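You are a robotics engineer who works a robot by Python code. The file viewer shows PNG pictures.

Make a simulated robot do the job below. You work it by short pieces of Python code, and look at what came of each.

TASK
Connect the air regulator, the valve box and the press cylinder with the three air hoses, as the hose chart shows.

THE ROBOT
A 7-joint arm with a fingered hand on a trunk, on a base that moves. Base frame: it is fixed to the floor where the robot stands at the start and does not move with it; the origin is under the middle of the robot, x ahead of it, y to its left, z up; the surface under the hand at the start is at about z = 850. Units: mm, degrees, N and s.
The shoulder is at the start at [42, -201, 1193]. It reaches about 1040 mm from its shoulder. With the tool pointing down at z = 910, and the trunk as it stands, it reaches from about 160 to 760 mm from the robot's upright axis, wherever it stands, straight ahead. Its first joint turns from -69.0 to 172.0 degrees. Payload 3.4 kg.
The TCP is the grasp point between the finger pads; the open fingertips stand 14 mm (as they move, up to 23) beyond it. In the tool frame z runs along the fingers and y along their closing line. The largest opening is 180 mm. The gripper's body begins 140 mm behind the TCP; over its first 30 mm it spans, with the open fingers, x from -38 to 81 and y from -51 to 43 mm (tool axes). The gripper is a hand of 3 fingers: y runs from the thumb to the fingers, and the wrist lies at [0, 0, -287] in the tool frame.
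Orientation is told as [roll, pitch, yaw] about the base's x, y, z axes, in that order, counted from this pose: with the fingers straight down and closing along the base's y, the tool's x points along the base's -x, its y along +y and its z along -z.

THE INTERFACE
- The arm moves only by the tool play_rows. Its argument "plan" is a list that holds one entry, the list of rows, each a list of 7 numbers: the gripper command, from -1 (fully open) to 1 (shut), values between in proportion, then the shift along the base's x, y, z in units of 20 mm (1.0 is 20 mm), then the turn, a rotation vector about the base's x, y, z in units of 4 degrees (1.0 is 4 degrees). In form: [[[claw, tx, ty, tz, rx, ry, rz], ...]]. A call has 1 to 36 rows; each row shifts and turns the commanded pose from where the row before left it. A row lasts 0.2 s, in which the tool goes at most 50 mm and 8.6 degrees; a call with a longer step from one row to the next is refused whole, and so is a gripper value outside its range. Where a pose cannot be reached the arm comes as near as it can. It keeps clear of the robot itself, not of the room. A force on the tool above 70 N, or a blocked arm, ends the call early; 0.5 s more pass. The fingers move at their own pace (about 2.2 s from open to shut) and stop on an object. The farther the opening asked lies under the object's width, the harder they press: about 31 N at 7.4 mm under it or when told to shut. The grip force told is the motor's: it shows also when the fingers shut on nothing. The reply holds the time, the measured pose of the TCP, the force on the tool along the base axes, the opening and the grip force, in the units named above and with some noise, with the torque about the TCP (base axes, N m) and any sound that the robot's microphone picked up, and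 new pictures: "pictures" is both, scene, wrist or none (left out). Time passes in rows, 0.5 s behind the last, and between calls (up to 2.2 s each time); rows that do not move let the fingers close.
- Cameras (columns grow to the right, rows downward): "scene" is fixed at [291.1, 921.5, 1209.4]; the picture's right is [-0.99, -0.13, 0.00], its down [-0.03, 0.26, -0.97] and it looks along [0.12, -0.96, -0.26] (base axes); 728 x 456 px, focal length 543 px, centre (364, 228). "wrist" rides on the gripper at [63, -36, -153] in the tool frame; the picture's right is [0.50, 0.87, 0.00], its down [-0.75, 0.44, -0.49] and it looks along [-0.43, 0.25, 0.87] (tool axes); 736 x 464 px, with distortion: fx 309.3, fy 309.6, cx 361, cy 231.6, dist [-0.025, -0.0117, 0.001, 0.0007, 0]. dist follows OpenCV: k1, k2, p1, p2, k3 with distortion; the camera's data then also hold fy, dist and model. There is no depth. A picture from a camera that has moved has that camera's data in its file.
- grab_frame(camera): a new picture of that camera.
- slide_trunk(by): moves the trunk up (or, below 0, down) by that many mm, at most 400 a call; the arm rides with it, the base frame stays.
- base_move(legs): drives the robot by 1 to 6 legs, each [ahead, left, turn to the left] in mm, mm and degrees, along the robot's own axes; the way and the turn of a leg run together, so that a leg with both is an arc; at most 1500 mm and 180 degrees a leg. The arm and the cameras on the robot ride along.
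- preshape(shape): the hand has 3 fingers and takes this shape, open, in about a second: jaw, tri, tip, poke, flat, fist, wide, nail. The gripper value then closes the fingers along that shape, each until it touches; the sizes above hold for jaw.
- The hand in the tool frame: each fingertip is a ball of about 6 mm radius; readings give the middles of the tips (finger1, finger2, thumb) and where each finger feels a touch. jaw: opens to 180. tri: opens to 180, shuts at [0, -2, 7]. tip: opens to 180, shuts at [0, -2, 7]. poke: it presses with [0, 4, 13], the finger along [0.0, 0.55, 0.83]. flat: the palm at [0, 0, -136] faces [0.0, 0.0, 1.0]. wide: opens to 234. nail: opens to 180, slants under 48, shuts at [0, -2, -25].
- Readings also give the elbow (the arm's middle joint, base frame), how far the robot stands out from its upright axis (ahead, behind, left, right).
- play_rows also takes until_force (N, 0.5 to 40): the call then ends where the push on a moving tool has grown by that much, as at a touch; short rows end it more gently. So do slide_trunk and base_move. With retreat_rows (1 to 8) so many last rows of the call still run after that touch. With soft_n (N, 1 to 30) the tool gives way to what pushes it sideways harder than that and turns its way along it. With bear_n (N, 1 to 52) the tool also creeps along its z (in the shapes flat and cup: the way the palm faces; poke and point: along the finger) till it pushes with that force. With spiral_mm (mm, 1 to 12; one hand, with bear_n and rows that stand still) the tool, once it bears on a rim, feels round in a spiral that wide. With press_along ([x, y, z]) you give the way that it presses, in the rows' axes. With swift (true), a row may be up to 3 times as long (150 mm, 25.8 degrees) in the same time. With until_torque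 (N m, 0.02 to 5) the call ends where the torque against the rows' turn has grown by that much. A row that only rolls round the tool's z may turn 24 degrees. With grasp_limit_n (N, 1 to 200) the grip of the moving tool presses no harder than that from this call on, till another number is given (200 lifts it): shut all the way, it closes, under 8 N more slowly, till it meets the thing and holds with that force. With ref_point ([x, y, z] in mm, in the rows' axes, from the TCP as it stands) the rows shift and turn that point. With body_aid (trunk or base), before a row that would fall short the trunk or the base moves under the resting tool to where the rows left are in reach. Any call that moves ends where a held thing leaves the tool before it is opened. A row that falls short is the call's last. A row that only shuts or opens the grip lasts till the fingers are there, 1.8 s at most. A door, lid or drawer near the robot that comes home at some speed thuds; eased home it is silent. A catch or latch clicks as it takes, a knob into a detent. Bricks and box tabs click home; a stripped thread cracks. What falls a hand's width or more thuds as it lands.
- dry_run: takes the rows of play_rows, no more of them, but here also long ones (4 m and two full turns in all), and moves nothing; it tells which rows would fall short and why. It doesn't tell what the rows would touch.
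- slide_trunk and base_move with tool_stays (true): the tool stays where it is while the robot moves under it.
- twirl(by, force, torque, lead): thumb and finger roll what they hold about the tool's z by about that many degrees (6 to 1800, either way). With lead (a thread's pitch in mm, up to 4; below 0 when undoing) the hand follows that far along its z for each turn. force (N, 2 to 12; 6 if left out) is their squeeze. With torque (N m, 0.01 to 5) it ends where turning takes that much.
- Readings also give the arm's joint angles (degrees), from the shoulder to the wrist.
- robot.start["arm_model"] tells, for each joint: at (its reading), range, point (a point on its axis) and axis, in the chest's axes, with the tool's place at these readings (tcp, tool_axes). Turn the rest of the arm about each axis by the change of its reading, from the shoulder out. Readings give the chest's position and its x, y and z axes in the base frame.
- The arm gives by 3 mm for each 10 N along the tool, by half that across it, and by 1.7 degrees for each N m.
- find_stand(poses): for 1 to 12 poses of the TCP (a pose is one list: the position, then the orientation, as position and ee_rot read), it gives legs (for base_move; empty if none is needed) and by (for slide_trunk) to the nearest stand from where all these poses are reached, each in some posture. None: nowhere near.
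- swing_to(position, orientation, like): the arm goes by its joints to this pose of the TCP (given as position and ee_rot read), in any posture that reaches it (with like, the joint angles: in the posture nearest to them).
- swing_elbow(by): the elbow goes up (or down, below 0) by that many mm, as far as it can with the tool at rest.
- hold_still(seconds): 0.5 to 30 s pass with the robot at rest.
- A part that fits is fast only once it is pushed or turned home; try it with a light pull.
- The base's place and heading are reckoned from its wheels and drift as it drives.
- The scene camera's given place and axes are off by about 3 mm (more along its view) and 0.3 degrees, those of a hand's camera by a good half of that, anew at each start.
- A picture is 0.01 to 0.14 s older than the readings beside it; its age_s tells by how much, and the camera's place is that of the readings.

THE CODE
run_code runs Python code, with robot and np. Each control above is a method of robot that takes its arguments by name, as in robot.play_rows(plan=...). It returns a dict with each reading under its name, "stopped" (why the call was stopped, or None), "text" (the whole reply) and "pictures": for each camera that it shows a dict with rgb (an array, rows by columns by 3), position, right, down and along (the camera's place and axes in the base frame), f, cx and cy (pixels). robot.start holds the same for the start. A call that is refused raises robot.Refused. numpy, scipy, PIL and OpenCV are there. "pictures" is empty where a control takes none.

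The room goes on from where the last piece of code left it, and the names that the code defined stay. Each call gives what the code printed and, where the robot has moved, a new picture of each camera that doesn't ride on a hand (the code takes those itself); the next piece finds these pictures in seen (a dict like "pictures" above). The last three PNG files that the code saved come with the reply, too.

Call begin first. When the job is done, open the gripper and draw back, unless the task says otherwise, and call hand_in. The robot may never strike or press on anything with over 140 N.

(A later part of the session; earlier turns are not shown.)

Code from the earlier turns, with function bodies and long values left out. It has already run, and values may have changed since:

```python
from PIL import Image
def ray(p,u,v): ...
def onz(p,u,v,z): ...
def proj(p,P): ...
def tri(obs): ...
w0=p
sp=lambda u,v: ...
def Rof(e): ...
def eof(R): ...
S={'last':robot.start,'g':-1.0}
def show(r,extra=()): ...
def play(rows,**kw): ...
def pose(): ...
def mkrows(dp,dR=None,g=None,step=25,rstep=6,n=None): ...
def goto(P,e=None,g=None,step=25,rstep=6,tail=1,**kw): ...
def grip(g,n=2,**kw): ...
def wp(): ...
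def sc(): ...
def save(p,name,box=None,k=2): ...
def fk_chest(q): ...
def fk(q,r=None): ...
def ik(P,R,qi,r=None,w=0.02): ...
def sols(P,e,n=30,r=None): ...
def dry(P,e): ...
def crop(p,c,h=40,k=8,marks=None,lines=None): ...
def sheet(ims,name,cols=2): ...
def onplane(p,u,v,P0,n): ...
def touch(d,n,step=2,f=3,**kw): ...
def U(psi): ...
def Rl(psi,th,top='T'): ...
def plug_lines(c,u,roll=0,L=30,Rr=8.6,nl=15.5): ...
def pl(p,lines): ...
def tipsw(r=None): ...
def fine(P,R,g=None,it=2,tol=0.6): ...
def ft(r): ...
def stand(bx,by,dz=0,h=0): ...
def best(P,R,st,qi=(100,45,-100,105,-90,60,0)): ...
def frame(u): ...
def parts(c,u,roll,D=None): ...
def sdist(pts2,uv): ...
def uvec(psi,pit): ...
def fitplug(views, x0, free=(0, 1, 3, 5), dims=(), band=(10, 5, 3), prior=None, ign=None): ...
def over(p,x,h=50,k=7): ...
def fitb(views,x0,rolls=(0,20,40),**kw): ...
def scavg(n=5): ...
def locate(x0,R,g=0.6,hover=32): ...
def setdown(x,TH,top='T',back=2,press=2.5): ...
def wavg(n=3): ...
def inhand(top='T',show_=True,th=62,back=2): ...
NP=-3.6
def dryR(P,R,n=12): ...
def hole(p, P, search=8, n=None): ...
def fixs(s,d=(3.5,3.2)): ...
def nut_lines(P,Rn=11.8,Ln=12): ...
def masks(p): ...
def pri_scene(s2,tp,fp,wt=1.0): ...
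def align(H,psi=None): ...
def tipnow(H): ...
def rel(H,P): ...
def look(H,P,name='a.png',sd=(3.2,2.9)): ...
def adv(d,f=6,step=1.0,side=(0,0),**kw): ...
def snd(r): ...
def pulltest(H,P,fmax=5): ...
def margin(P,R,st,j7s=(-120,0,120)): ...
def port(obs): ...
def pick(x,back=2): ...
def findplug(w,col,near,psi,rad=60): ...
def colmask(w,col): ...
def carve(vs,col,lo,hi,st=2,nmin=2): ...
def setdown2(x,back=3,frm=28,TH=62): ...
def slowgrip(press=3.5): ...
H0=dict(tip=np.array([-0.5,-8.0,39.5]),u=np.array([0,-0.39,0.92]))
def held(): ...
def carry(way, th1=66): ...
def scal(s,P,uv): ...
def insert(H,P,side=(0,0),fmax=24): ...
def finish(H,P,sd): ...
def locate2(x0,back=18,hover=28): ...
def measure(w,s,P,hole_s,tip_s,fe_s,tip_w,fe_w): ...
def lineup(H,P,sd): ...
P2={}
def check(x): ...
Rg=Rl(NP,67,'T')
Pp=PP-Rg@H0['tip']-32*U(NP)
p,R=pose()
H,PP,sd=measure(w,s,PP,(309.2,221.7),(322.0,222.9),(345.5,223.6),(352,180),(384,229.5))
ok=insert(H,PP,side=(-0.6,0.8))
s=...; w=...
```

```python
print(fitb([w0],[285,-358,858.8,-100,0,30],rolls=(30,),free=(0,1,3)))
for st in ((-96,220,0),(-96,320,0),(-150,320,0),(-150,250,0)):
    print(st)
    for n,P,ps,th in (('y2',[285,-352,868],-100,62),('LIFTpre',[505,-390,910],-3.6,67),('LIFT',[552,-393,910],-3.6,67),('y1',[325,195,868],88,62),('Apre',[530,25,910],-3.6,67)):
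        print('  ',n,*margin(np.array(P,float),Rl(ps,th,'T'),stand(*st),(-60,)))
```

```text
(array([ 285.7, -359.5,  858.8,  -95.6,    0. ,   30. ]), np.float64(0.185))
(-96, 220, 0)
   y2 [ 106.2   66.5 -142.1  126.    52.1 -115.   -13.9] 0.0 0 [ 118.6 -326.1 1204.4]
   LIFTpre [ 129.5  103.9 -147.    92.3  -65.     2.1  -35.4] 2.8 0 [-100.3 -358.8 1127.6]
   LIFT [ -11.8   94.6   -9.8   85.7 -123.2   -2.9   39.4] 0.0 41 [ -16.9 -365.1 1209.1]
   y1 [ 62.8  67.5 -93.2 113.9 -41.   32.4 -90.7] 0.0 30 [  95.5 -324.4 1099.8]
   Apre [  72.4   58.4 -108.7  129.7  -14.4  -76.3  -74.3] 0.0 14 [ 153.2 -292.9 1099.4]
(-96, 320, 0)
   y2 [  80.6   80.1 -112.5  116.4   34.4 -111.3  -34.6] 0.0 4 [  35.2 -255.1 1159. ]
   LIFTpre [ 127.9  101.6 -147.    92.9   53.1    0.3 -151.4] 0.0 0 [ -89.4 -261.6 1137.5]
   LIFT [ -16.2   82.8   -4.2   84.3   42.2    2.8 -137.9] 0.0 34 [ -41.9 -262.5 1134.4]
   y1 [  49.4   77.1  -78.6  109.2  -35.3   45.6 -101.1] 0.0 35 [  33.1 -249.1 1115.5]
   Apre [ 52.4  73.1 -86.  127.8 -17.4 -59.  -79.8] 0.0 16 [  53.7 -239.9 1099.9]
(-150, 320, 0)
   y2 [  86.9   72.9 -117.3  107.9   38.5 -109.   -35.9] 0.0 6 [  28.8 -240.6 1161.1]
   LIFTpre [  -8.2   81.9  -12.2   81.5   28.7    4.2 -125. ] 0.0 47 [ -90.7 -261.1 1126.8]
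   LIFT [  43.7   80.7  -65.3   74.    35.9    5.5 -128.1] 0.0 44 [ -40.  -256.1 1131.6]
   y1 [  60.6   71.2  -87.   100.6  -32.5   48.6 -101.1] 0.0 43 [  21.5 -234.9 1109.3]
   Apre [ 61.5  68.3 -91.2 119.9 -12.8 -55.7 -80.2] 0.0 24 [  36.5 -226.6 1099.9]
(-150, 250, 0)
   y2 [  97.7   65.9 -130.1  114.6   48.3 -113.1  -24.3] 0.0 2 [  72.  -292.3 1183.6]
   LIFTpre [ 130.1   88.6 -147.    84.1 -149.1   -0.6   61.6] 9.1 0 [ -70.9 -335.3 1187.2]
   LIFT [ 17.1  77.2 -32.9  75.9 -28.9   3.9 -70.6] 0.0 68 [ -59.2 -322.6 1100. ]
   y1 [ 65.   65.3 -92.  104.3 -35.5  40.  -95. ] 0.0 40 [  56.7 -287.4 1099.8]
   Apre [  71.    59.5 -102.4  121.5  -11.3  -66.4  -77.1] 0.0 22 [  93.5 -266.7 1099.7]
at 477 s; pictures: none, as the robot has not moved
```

```python
r=robot.base_move(legs=[[-45,100,0]]);S['last']=r;show(r,['joint angles','elbow','robot x, y, heading'])
x=np.array([288,-362,858.8,-96,0,30.])
p0,_=pose();P=np.array([291,-335,915.])
dryR(P-[0,20,47],Rl(-96,62,'T'),n=24)
for t in (0.33,0.66,1):
    r=goto(p0+(P-p0)*t+[0,-25*np.sin(np.pi*t),10*np.sin(np.pi*t)],Rl(-4+(-96+4)*t,62,'T'),g=0.5,step=15,rstep=5,tail=0 if t<1 else 3);show(r,['joint angles','elbow'])
    if r['stopped']:break
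if r['joint angles'][5]<-110:
    r=robot.swing_elbow(by=60);S['last']=r;show(r,['joint angles','elbow'])
w=wavg();save(w,'a.png')
x0=findplug(w,'y',x[:3],-96,rad=40);x0[2]=858.8
x,er=fitb([w],x0,rolls=(30,),free=(0,1,3));print(x,er);sheet([over(w,x,50,7)],'b.png',1)
```

```text
stopped:None | position:[476.0, -175.3, 1001.8] | ee_rot:[-68.0, -0.2, 85.0] | wrist_force:[-0.3, -0.5, 0.3] | wrist_torque:[0.0, 0.01, 0.03] | width:37.1 | finger_force:0.1 | joint angles:[86.2, 98.7, -106.5, 121.4, -5.9, -27.5, -84.7] | elbow:[-128.1, -270.2, 1182.8] | robot x, y, heading:[-137.3, 318.6, 0.1]
every row is in reach
stopped:None | position:[415.4, -262.0, 975.5] | ee_rot:[-61.7, -0.6, 55.8] | wrist_force:[-1.5, 0.0, 1.1] | wrist_torque:[0.06, -0.01, 0.04] | width:44.1 | finger_force:0.0 | joint angles:[83.0, 96.4, -102.8, 131.4, 7.0, -65.5, -80.9] | elbow:[-112.2, -272.6, 1184.8]
stopped:None | position:[353.5, -293.5, 955.9] | ee_rot:[-62.5, 0.6, 25.1] | wrist_force:[0.4, -0.2, 0.7] | wrist_torque:[0.01, -0.01, 0.0] | width:44.1 | finger_force:0.1 | joint angles:[80.1, 86.3, -102.2, 129.6, 14.9, -99.1, -63.2] | elbow:[-46.0, -265.4, 1169.6]
stopped:None | position:[290.0, -337.4, 915.4] | ee_rot:[-61.8, 0.1, -5.9] | wrist_force:[0.2, 0.1, -0.3] | wrist_torque:[-0.02, 0.04, -0.01] | width:44.1 | finger_force:0.0 | joint angles:[86.4, 77.9, -108.8, 118.1, 35.2, -116.2, -42.1] | elbow:[8.8, -255.8, 1158.3]
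stopped:None | position:[290.2, -337.4, 915.1] | ee_rot:[-61.8, 0.1, -5.9] | wrist_force:[0.0, -0.4, 0.5] | wrist_torque:[0.0, 0.0, 0.0] | width:44.1 | finger_force:0.1 | joint angles:[112.5, 73.3, -141.4, 117.8, 42.3, -109.9, -34.2] | elbow:[34.0, -245.6, 1213.9]
[ 288.9 -360.5  858.8  -95.5    0.    30. ] 0.111
at 488 s; pictures: scene, a.png, b.png
```

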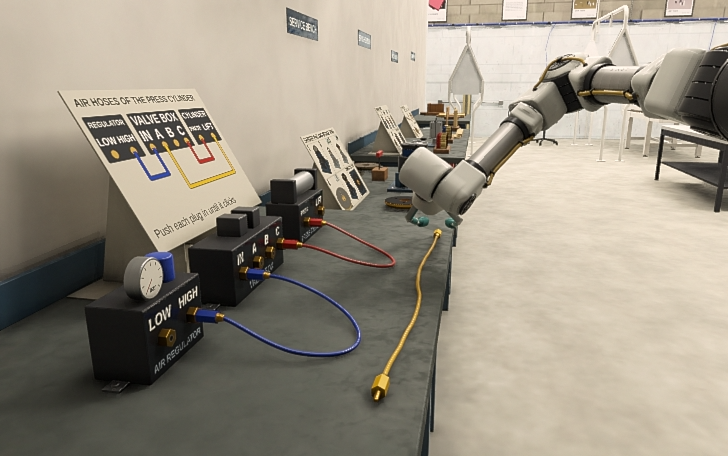

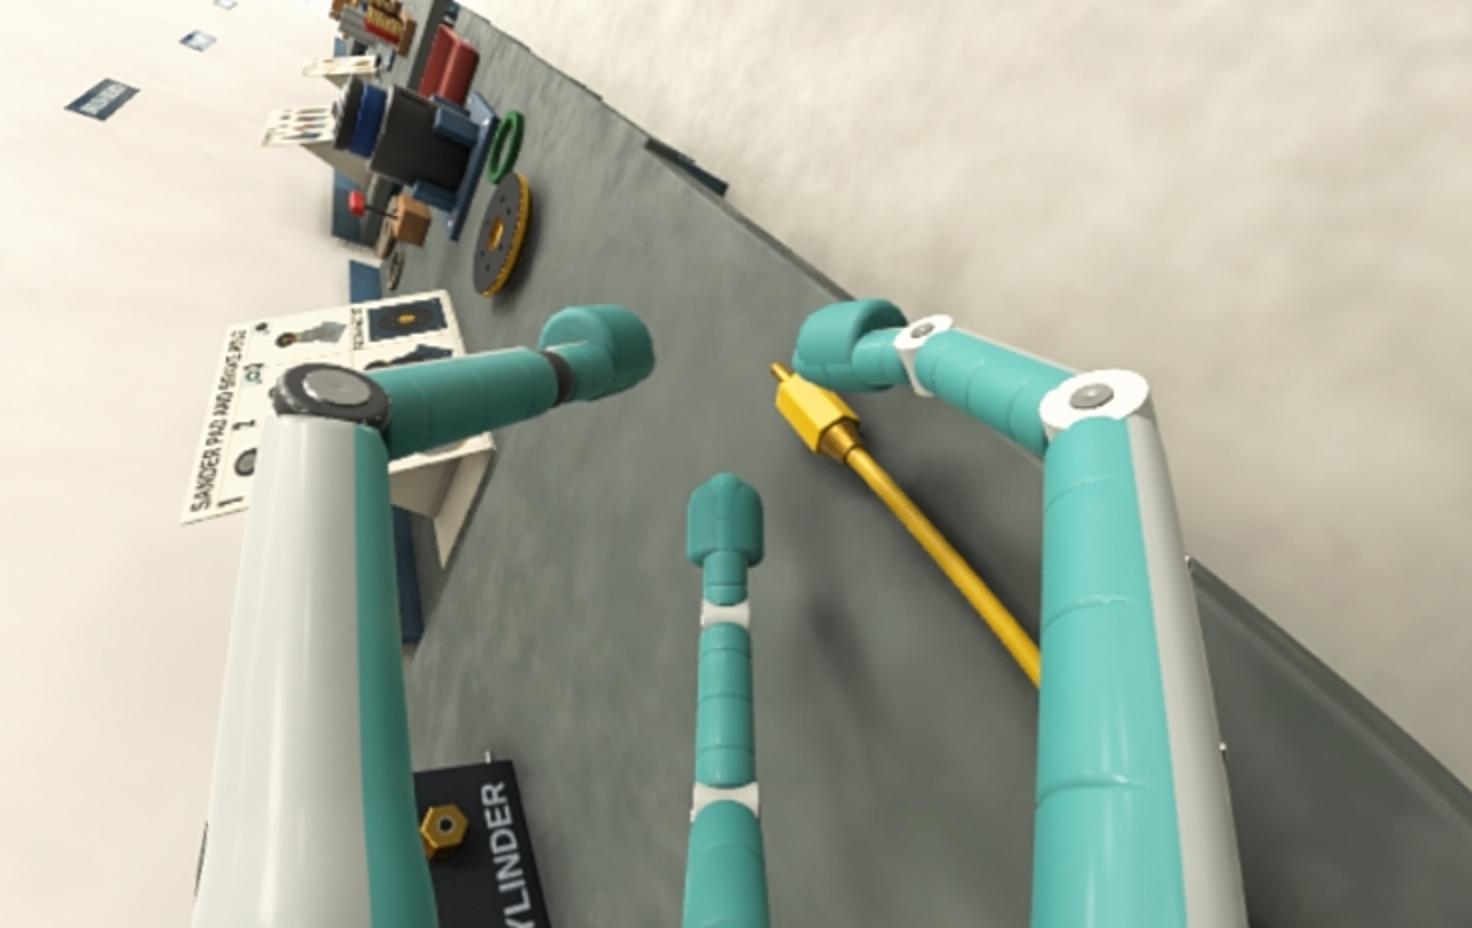

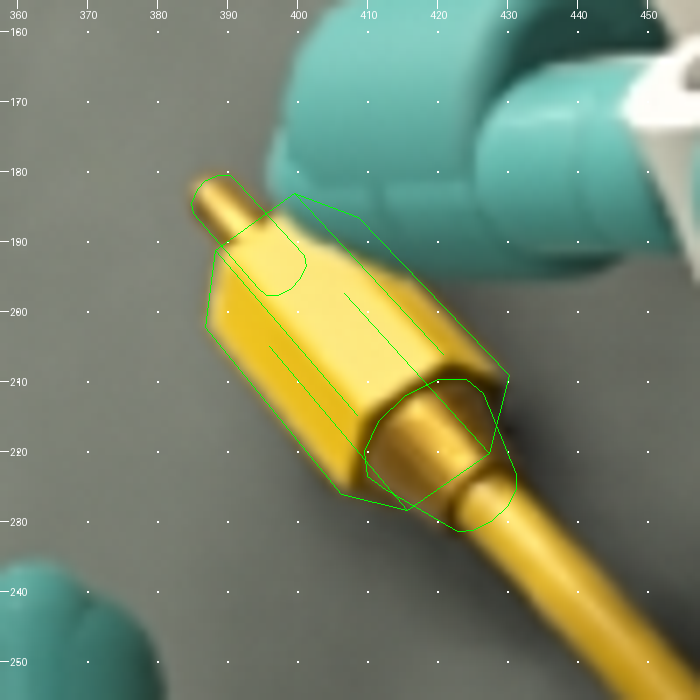

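```python
print('edge',onz(w,400,130,850),onz(w,600,283,850))
r=setdown2(x,back=3.5,frm=0);show(r,['joint angles','elbow'])
x,w=check(x);sheet([over(w,x,50,7)],'b.png',1)
if 2<S['off'][0]<6.5 and abs(S['off'][1])<1.5: ok=slowgrip();print(ok)
```

```text
edge [ 248.1 -418.8  850. ] [ 258.9 -244.9  850. ]
  tips [[19.3, 11.1, 7.6], [-19.8, 10.9, 7.0], [0.0, -21.8, 6.8]] touch [[26.0, 19.1, 7.4], [-27.1, 18.8, 6.4], None] w 31.7 ff 0.1 F [0.2, 0.0, 2.5] pos [289.6, -354.4, 870.5] stopped in row 9: the force on the tool changed by as much as was asked; the commanded pose now lies on the row's line, as far along as the tool got
stopped:stopped in row 9: the force on the tool changed by as much as was asked; the commanded pose now lies on the row's line, as far along as the tool got | position:[289.6, -354.4, 870.5] | ee_rot:[-62.0, 0.0, -5.2] | wrist_force:[0.2, 0.0, 2.5] | wrist_torque:[0.03, 0.02, -0.01] | width:31.7 | finger_force:0.1 | joint angles:[93.6, 75.7, -125.5, 113.4, 35.0, -107.5, -36.4] | elbow:[21.9, -251.3, 1174.0]
plug [ 287.9 -360.8  858.8  -95.4    0.    30. ] 0.124 centre from side fingers: ahead 5.2 left -1.4 hand heading -95.2
  tips [[15.7, 7.9, 7.6], [-16.2, 8.7, 6.6], [0.5, -21.8, 8.8]] touch [[23.3, 16.0, 6.7], [-22.7, 16.0, 7.0], None] w 22.8 ff 0.1 F [0.0, -1.2, 4.2] pos [289.9, -355.2, 867.6] 
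4 [859.3 859.1 874.2]
  tips [[13.7, 5.0, 7.4], [-14.5, 5.7, 6.6], [0.6, -11.8, 7.3]] touch [[8.9, 4.9, 7.4], [-10.2, 5.5, 7.0], [-0.1, -7.7, 8.7]] w 14.3 ff 4.0 F [0.1, 0.1, 1.3] pos [289.3, -354.9, 867.2] 
8 [859.5 858.7 873.1]
  tips [[12.7, 5.2, 7.4], [-13.2, 6.5, 6.8], [0.1, -9.6, 6.3]] touch [[9.0, 5.1, 8.4], [-10.5, 5.5, 6.6], [-0.6, -6.4, 8.3]] w 14.5 ff 8.5 F [-1.0, -0.5, 1.9] pos [289.2, -355.0, 867.6] 
13 [860.1 859.8 873.7]
  tips [[13.0, 5.0, 6.9], [-13.0, 5.2, 7.0], [0.0, -9.1, 4.4]] touch [[9.6, 4.9, 6.9], [-10.1, 5.5, 7.9], [-0.2, -6.2, 7.0]] w 14.6 ff 13.6 F [-0.4, -0.4, 2.8] pos [289.2, -354.9, 867.7] 
20 [858.1 858.1 870.5]
  tips [[11.8, 5.3, 6.9], [-13.0, 5.2, 7.0], [-0.1, -7.8, 5.2]] touch [[8.9, 5.1, 6.8], [-10.0, 4.6, 8.0], [-0.8, -5.4, 7.6]] w 14.3 ff 20.2 F [-0.6, -0.1, 3.8] pos [288.9, -355.5, 866.0] 
  tips [[12.4, 6.4, 8.2], [-13.7, 6.1, 7.0], [0.1, -7.0, 4.5]] touch [[9.6, 5.5, 7.2], [-9.8, 5.4, 6.4], [0.8, -3.3, 6.2]] w 13.5 ff 20.3 F [-0.7, -0.1, 0.7] pos [289.1, -355.4, 872.1] 
  tips [[12.4, 6.4, 8.2], [-12.5, 7.4, 7.2], [0.1, -7.0, 4.5]] touch [[9.6, 5.9, 6.7], [-10.3, 6.8, 6.8], [-0.2, -3.3, 6.2]] w 12.7 ff 19.6 F [-0.4, -0.4, -0.7] pos [289.0, -355.5, 872.1] 
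True
at 504 s; pictures: scene, b.png, a.png
```

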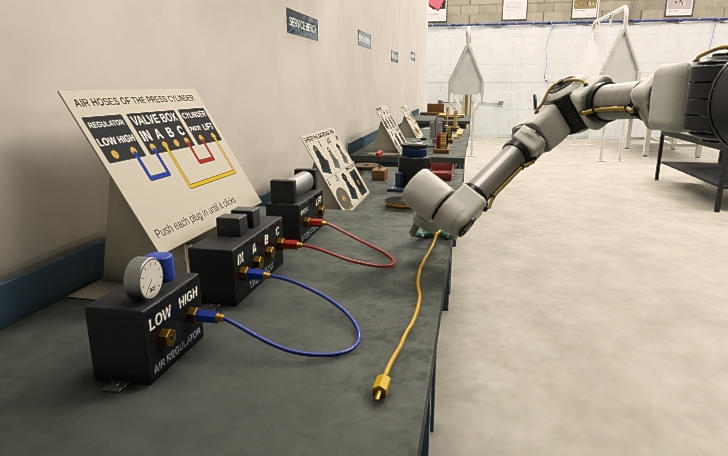

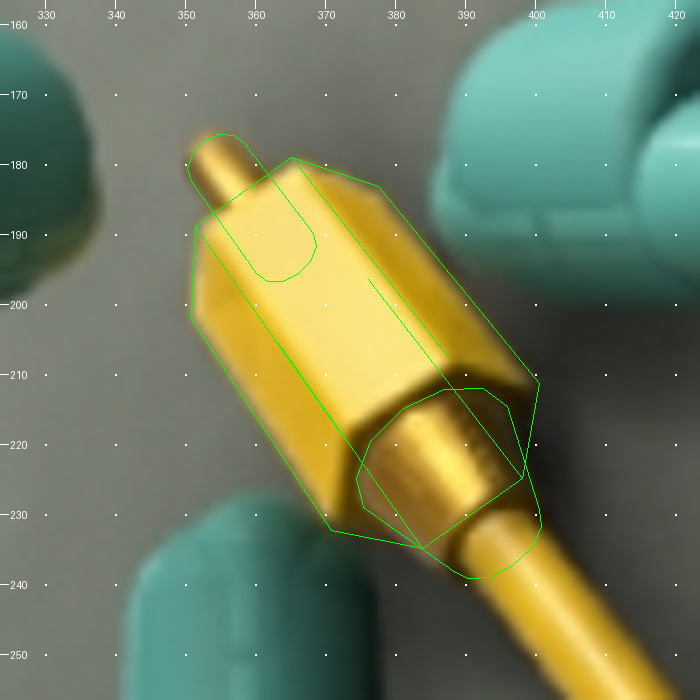

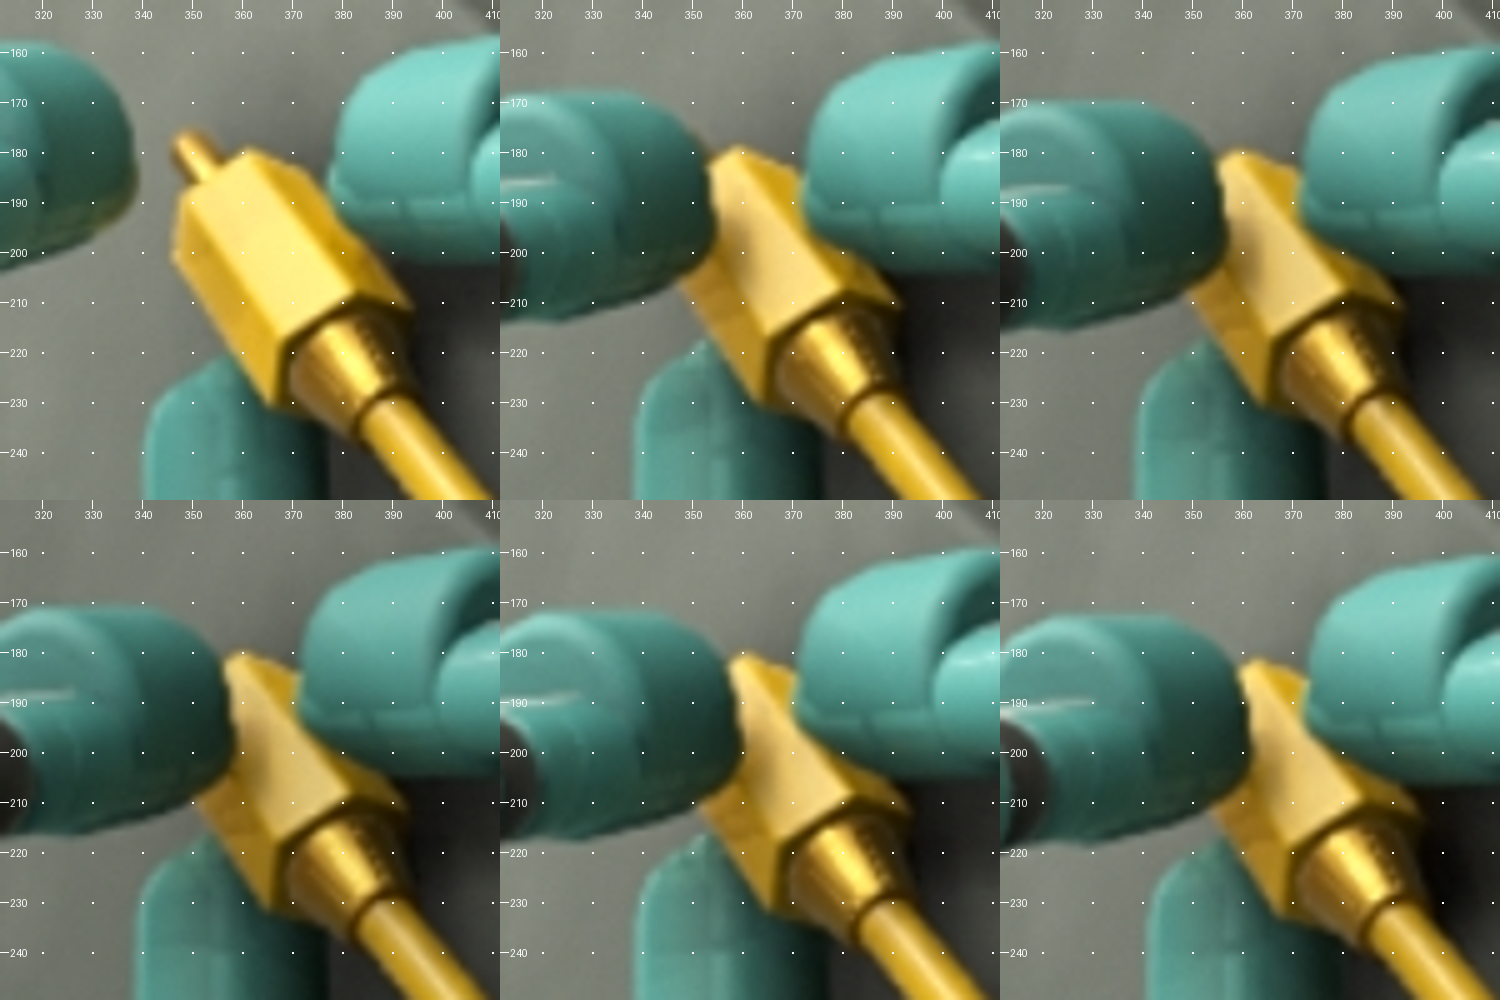

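```python
p,R=pose()
ok=carry([(p+[15,-5,34],-93,62),([360,-380,910],-76,62),([415,-395,910],-55,63),([450,-398,910],-40,64)])
```

```text
stopped:None | position:[305.0, -360.9, 904.6] | ee_rot:[-61.7, 0.3, -3.2] | wrist_force:[0.2, -0.8, 0.2] | wrist_torque:[-0.03, -0.03, 0.0] | width:12.6 | finger_force:20.0 | joint angles:[96.3, 77.4, -122.9, 114.2, 34.1, -108.3, -42.7] | elbow:[11.2, -251.1, 1178.7]
stopped:None | position:[359.7, -379.8, 910.8] | ee_rot:[-62.1, -0.1, 14.1] | wrist_force:[0.1, 0.0, 0.6] | wrist_torque:[0.0, 0.0, 0.02] | width:11.5 | finger_force:19.7 | joint angles:[96.3, 82.0, -123.5, 113.3, 20.3, -92.7, -55.3] | elbow:[-16.8, -261.4, 1180.6]
stopped:None | position:[416.1, -393.8, 910.1] | ee_rot:[-62.9, -0.3, 35.1] | wrist_force:[0.4, 0.8, 0.4] | wrist_torque:[-0.01, 0.0, -0.01] | width:11.5 | finger_force:19.6 | joint angles:[94.9, 88.4, -123.0, 109.5, 7.2, -68.1, -65.9] | elbow:[-61.8, -266.9, 1177.5]
stopped:None | position:[448.9, -398.3, 910.9] | ee_rot:[-64.1, 0.0, 50.0] | wrist_force:[-0.1, 0.1, -0.4] | wrist_torque:[0.0, 0.03, -0.02] | width:11.5 | finger_force:20.3 | joint angles:[93.6, 91.8, -122.1, 103.8, -1.3, -47.7, -69.9] | elbow:[-83.2, -270.4, 1174.6]
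at 514 s; pictures: scene
```

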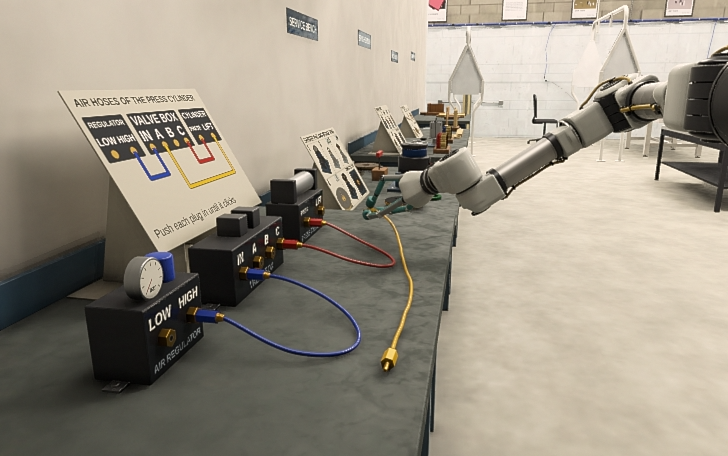

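```python
r=robot.base_move(legs=[[30,-220,0]],tool_stays=True);S['last']=r;show(r,['joint angles','elbow','robot x, y, heading'])
PL=P2['LIFT']+[0,0.8,0.8];Rg=Rl(NP,67,'T');Pp=PL-Rg@H0['tip']-34*U(NP)
if held() and not r['stopped']:
    ok=carry([([480,-395,910],-20,66),(Pp,NP,67)])
w=wavg();s=fixs(scavg(8),sd);ft(S['last'])
sheet([crop(w,(350,185),55,7),crop(s,proj(s,pose()[0]+[35,0,-8])[0],27,14,marks=proj(s,[PL]))],'a.png')
```

```text
stopped:None | position:[448.7, -391.5, 909.5] | ee_rot:[-64.1, 0.0, 50.1] | wrist_force:[0.1, 0.2, -0.4] | wrist_torque:[0.0, -0.01, -0.02] | width:11.4 | finger_force:20.0 | joint angles:[89.5, 79.9, -124.4, 130.3, -1.9, -84.5, -61.7] | elbow:[19.4, -472.9, 1168.0] | robot x, y, heading:[-110.5, 101.1, -0.1]
stopped:None | position:[478.9, -396.3, 911.3] | ee_rot:[-65.6, -0.1, 69.8] | wrist_force:[0.9, 0.2, -0.4] | wrist_torque:[0.02, 0.01, -0.01] | width:10.3 | finger_force:19.8 | joint angles:[89.0, 90.2, -123.4, 123.5, -15.5, -53.2, -68.1] | elbow:[-47.6, -483.2, 1173.6]
stopped:None | position:[502.6, -390.5, 907.8] | ee_rot:[-67.3, 0.0, 86.7] | wrist_force:[0.1, 0.3, -0.8] | wrist_torque:[-0.01, 0.0, -0.02] | width:10.3 | finger_force:20.6 | joint angles:[89.4, 93.5, -121.9, 111.3, -34.8, -25.1, -58.1] | elbow:[-66.4, -482.8, 1175.2]
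  tips [[11.6, 6.5, 6.9], [-12.1, 5.6, 7.0], [0.4, -5.0, 6.9]] touch [[9.3, 6.6, 7.8], [-10.1, 6.7, 6.4], [-0.7, -0.6, 7.4]] w 10.3 ff 20.6 F [0.1, 0.3, -0.8] pos [502.6, -390.5, 907.8]
at 523 s; pictures: scene, a.png
```

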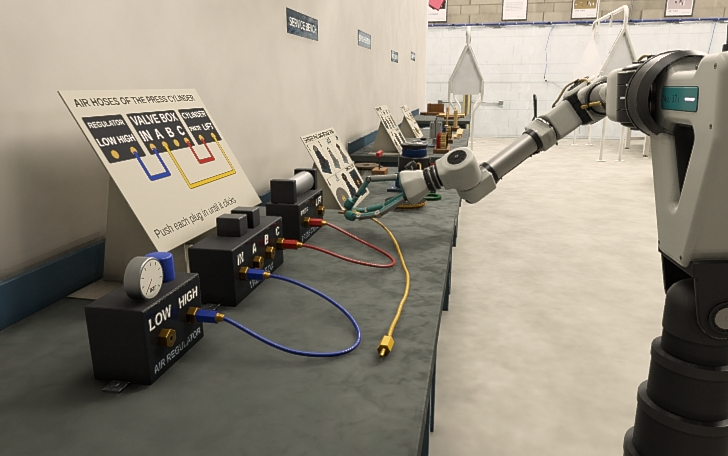

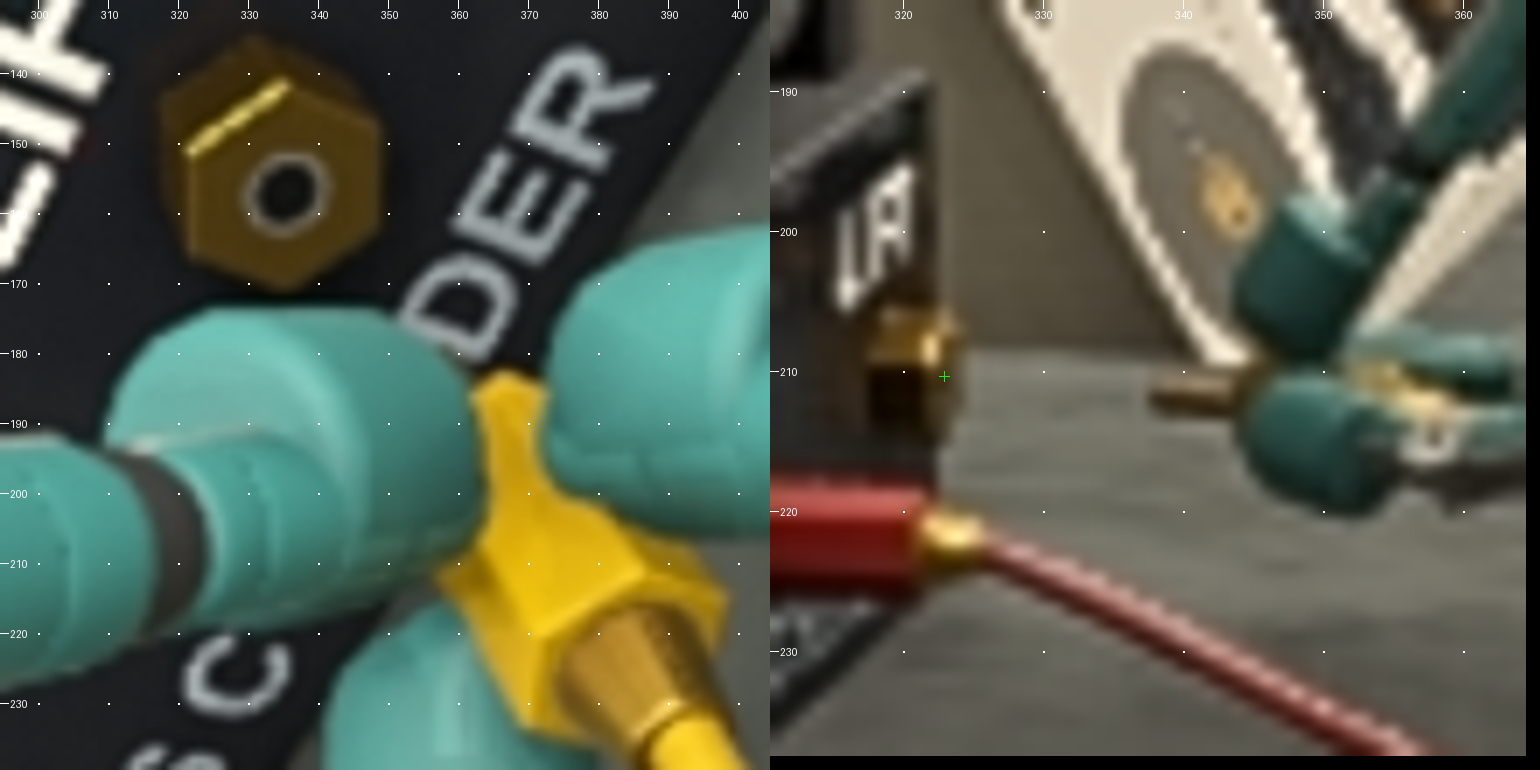

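```python
H,PL,sd=measure(w,s,PL,(323,210.4),(337.6,211.8),(359.3,212.7),(356.3,183.5),(391.5,236.5));print(H,sd)
w,s=lineup(H,PL,sd)
```

```text
hole [335.5 157.2] 30.0 shift [0.2 2.5 0.5]
tri [ 538.3 -390.5  897.6] [0.4 0.4] [ 482.8 -388.4  897.5] [0.4 0.4] len 55.6 yaw -2.2 pitch 0.1 tool [-2.1 -4.3 36.8] [ -1.   17.2 -14.4]
{'tip': array([-2.1, -4.3, 36.8]), 'u': array([-0. , -0.4,  0.9])} (np.float64(4.623998433026543), np.float64(2.451536765086587))
[-67.2   0.   85.3]
  tips [[11.6, 6.5, 6.9], [-12.1, 5.6, 7.0], [0.4, -5.0, 6.9]] touch [[9.6, 6.8, 8.3], [-10.0, 7.3, 6.4], [0.2, -0.7, 7.8]] w 10.2 ff 20.2 F [-0.3, 0.7, -0.9] pos [530.6, -388.5, 910.9] 
[-10.    1.5   0.3]
stopped:None | position:[530.6, -388.5, 910.9] | ee_rot:[-67.0, -0.3, 85.4] | wrist_force:[-0.3, 0.7, -0.9] | wrist_torque:[0.03, -0.03, -0.03] | width:10.2 | finger_force:20.2 | joint angles:[89.0, 89.4, -120.4, 109.2, -28.5, -27.1, -61.0] | elbow:[-39.4, -479.6, 1174.1]
at 527 s; pictures: scene, a.png
```

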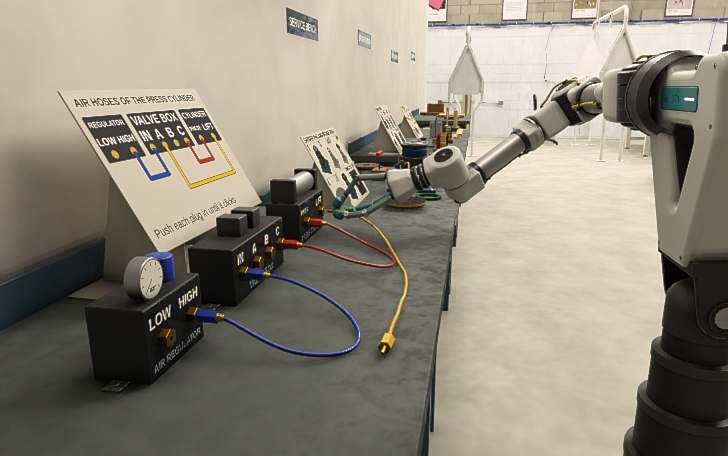

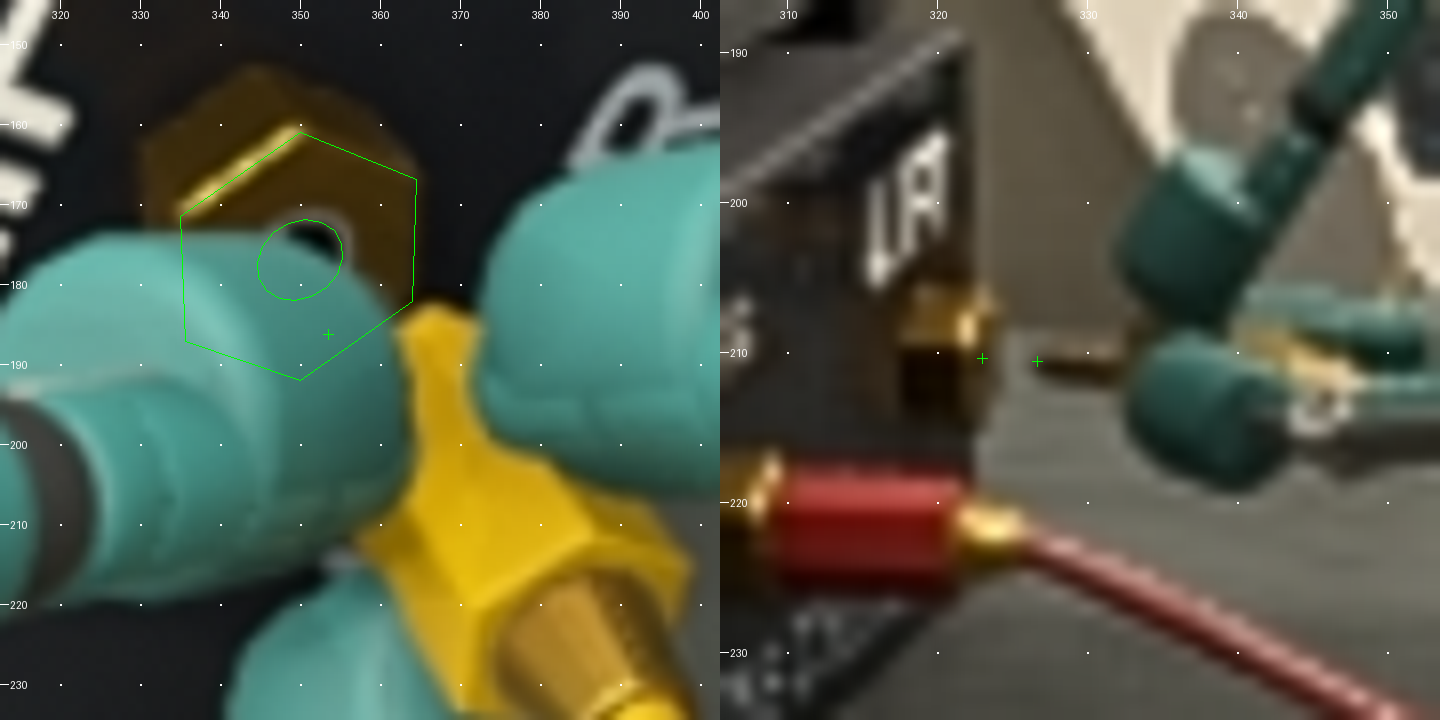

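```python
ok=insert(H,PL,side=(-0.2,0));print(ok);show(S['last'],['joint angles','elbow'])
if ok: finish(H,PL,sd)
else: w,s=look(H,PL,sd=sd)
```

```text
[-2.9  0.4 -1.1] [-0.3, 0.1, 0.7] None
[ 7.   2.  -0.8] [-5.3, 1.0, 0.3] None
[ 9.7  1.5 -0.2] [-3.4  1.7 -0.3] 10.0 [] 
[11.2  1.9  1. ] [-7.7  2.2  1.1] 10.3 [] 
[13.5  0.2  0.3] [-8.7  3.1  1.1] 10.6 [] 
[12.   1.1 -0.7] [-11.1   3.2   1.3] 10.5 [] 
[16.8  0.6  0.4] [-10.4   2.9   3.2] 10.9 [] 
[17.8  1.6  0.4] [-12.    3.8   2.4] 11.0 ['heard: snap'] 
True
stopped:None | position:[558.4, -390.3, 911.1] | ee_rot:[-66.8, 0.0, 85.7] | wrist_force:[-12.0, 3.8, 2.4] | wrist_torque:[0.05, 0.1, 0.04] | width:11.0 | finger_force:19.9 | joint angles:[89.0, 85.6, -119.3, 104.8, -26.2, -25.6, -61.6] | elbow:[-15.0, -481.8, 1172.8]
  pull -10.8 [17.7  1.5  0.3] []
  pull -6.0 [17.4  1.6  0.5] []
  pull -4.5 [17.1  0.7  1.1] []
  pull -2.5 [16.9  0.7  1.2] []
  pull -0.3 [16.7  0.5  1.3] []
  pull 2.3 [16.9  1.8  1.6] []
  pull 4.1 [16.6  1.7  1.6] []
  pull 7.4 [16.7  0.3  1.1] []
  tips [[10.9, 5.5, 6.2], [-12.3, 5.8, 6.9], [-0.1, -3.9, 4.7]] touch [[7.9, 6.2, 6.9], [-10.4, 7.4, 6.9], [0.0, -0.4, 7.6]] w 10.8 ff 20.2 F [3.2, 2.7, 1.4] pos [557.5, -391.5, 911.6] 
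  tips [[21.5, 11.9, 6.8], [-20.5, 11.8, 7.0], [0.0, -23.2, 6.7]] touch None w 34.7 ff 0.0 F [0.3, -0.2, 0.1] pos [554.4, -391.9, 909.2] 
  tips [[22.1, 12.0, 7.9], [-22.8, 12.7, 7.4], [0.1, -24.5, 7.4]] touch None w 37.6 ff 0.0 F [0.1, 0.1, 0.1] pos [543.2, -391.5, 946.9] 
  tips [[22.1, 12.0, 7.9], [-22.8, 12.7, 7.4], [0.1, -24.5, 7.4]] touch None w 37.6 ff 0.1 F [0.1, 0.0, 0.3] pos [514.4, -390.5, 997.9] 
stopped:None | position:[514.4, -390.5, 997.9] | ee_rot:[-66.9, 0.0, 85.5] | wrist_force:[0.1, 0.0, 0.3] | wrist_torque:[0.0, -0.02, -0.01] | width:37.6 | finger_force:0.1 | joint angles:[89.9, 96.7, -109.5, 121.4, -1.5, -29.3, -89.4] | elbow:[-84.7, -483.3, 1181.3]
at 550 s; pictures: scene, a.png
```

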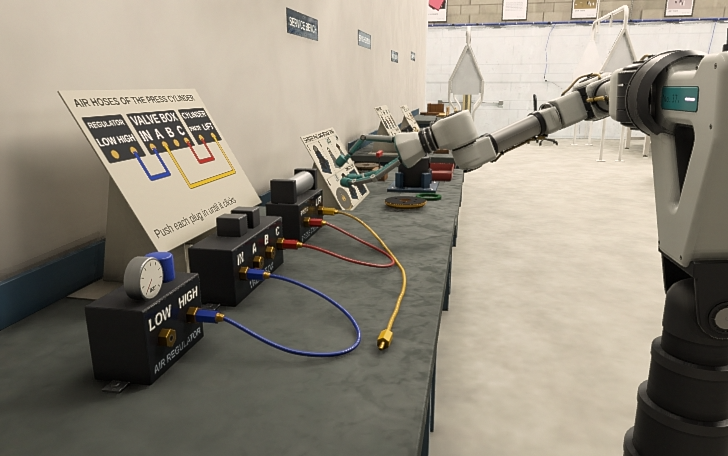

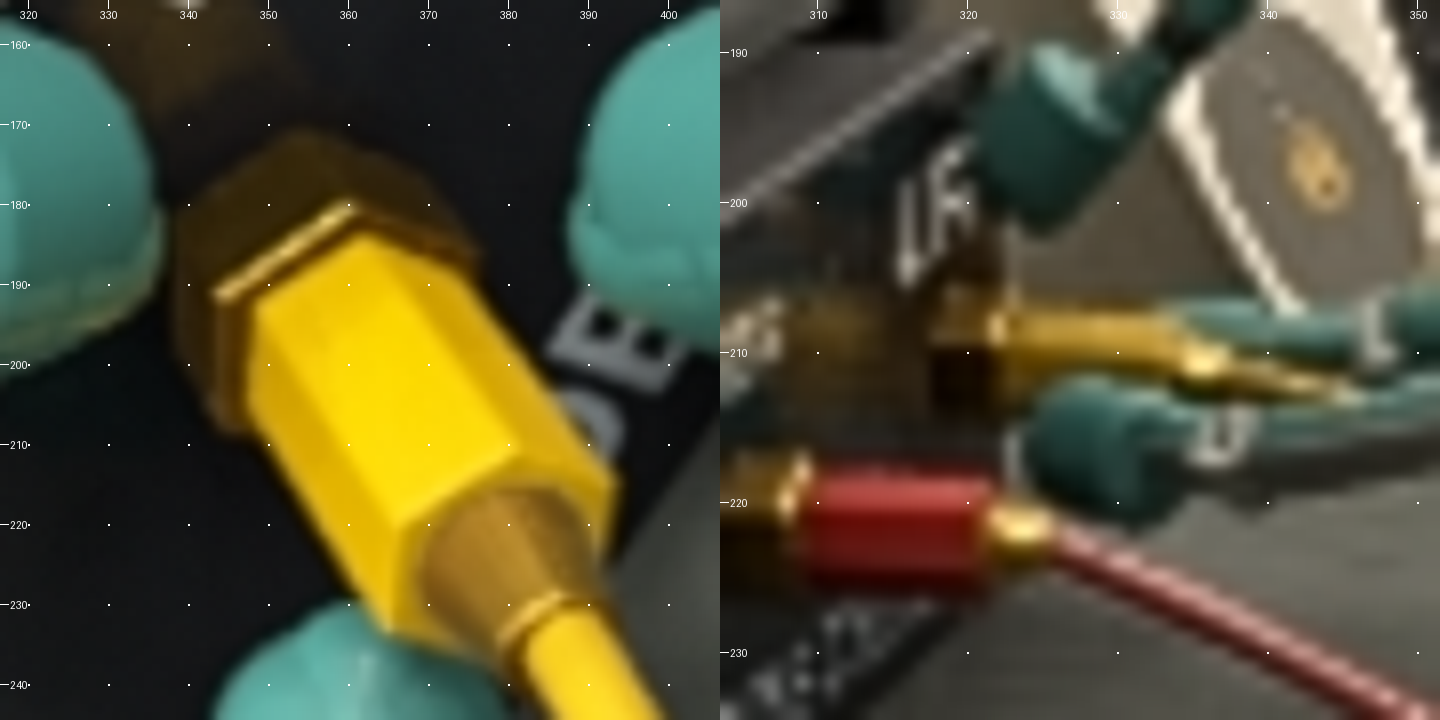

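```python
s=fixs(sc(),(3.2,4));c=onz(s,385,338,859);print(c,onz(s,391,320,853),onz(s,360,335,853))
r=robot.base_move(legs=[[-10,230,0]]);S['last']=r;show(r,['joint angles','elbow','robot x, y, heading'])
W={}
for k,P,ps in (('a',[510,-40,975],NP),('b',[520,30,960],NP),('c',[490,100,975],10)):
    r=goto(P,Rl(ps,62,'T'),g=0.3,tail=4,step=20);show(r,['joint angles','elbow']);W[k]=wavg(2)
sheet([Image.fromarray(W[k]['rgb']) for k in W],'b.png')
r=goto([430,170,970],Rl(45,62,'T'),tail=0);show(r,['joint angles','elbow'])
r=goto(c+[-3,-25,62],Rl(83,62,'T'),g=0.5,tail=3);show(r,['joint angles','elbow'])
w=wavg();save(w,'a.png')
x0=findplug(w,'y',c,83,rad=40);x0[2]=858.8
x,er=fitb([w],x0,rolls=(0,20,40),free=(0,1,3,5));print(x,er);sheet([over(w,x,50,7)],'c.png',1)
```

```text
[356.7 210.6 859. ] [354.5 134.5 853. ] [395.4 193.3 853. ]
stopped:None | position:[506.2, -153.8, 1000.8] | ee_rot:[-67.1, 0.3, 85.8] | wrist_force:[-1.1, 0.1, 0.1] | wrist_torque:[0.0, -0.01, -0.04] | width:37.6 | finger_force:0.1 | joint angles:[89.9, 96.6, -109.4, 121.5, -1.4, -29.5, -89.5] | elbow:[-93.8, -254.2, 1184.6] | robot x, y, heading:[-121.3, 334.3, 0.4]
stopped:None | position:[509.8, -45.3, 974.4] | ee_rot:[-61.8, -0.1, 86.5] | wrist_force:[0.0, 0.4, 0.5] | wrist_torque:[0.02, 0.01, 0.02] | width:62.5 | finger_force:0.0 | joint angles:[86.1, 85.6, -107.2, 130.9, 4.2, -48.5, -90.0] | elbow:[-22.4, -250.7, 1174.5]
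stopped:None | position:[520.4, 32.3, 958.1] | ee_rot:[-61.8, -0.1, 86.5] | wrist_force:[0.1, -0.3, 0.1] | wrist_torque:[-0.02, -0.01, -0.02] | width:62.5 | finger_force:0.0 | joint angles:[90.1, 74.7, -113.4, 133.0, 1.7, -60.3, -83.3] | elbow:[53.1, -231.5, 1164.6]
stopped:None | position:[489.0, 98.3, 974.8] | ee_rot:[-62.1, -0.3, 99.5] | wrist_force:[0.3, 0.0, 0.3] | wrist_torque:[-0.01, 0.0, 0.01] | width:62.5 | finger_force:0.0 | joint angles:[90.2, 76.9, -112.6, 138.6, 1.4, -52.4, -90.0] | elbow:[39.4, -237.4, 1168.6]
stopped:None | position:[430.5, 169.2, 970.5] | ee_rot:[-62.2, 0.1, 135.3] | wrist_force:[-0.5, 0.7, -0.1] | wrist_torque:[0.0, 0.01, -0.03] | width:62.5 | finger_force:0.1 | joint angles:[98.0, 84.6, -118.0, 138.1, 32.1, -15.6, -136.7] | elbow:[-12.9, -248.3, 1178.5]
stopped:None | position:[411.5, 174.0, 958.7] | ee_rot:[-62.0, 0.1, 143.6] | wrist_force:[0.5, -0.3, -0.8] | wrist_torque:[-0.05, 0.0, 0.0] | width:44.5 | finger_force:0.0 | joint angles:[110.7, 84.3, -129.9, 137.6, 64.9, -11.7, -171.0] | elbow:[-13.8, -249.1, 1197.1]
[360.6 220.1 858.8  84.    0.   22.4] 0.099
at 563 s; pictures: scene, b.png, a.png, c.png
```

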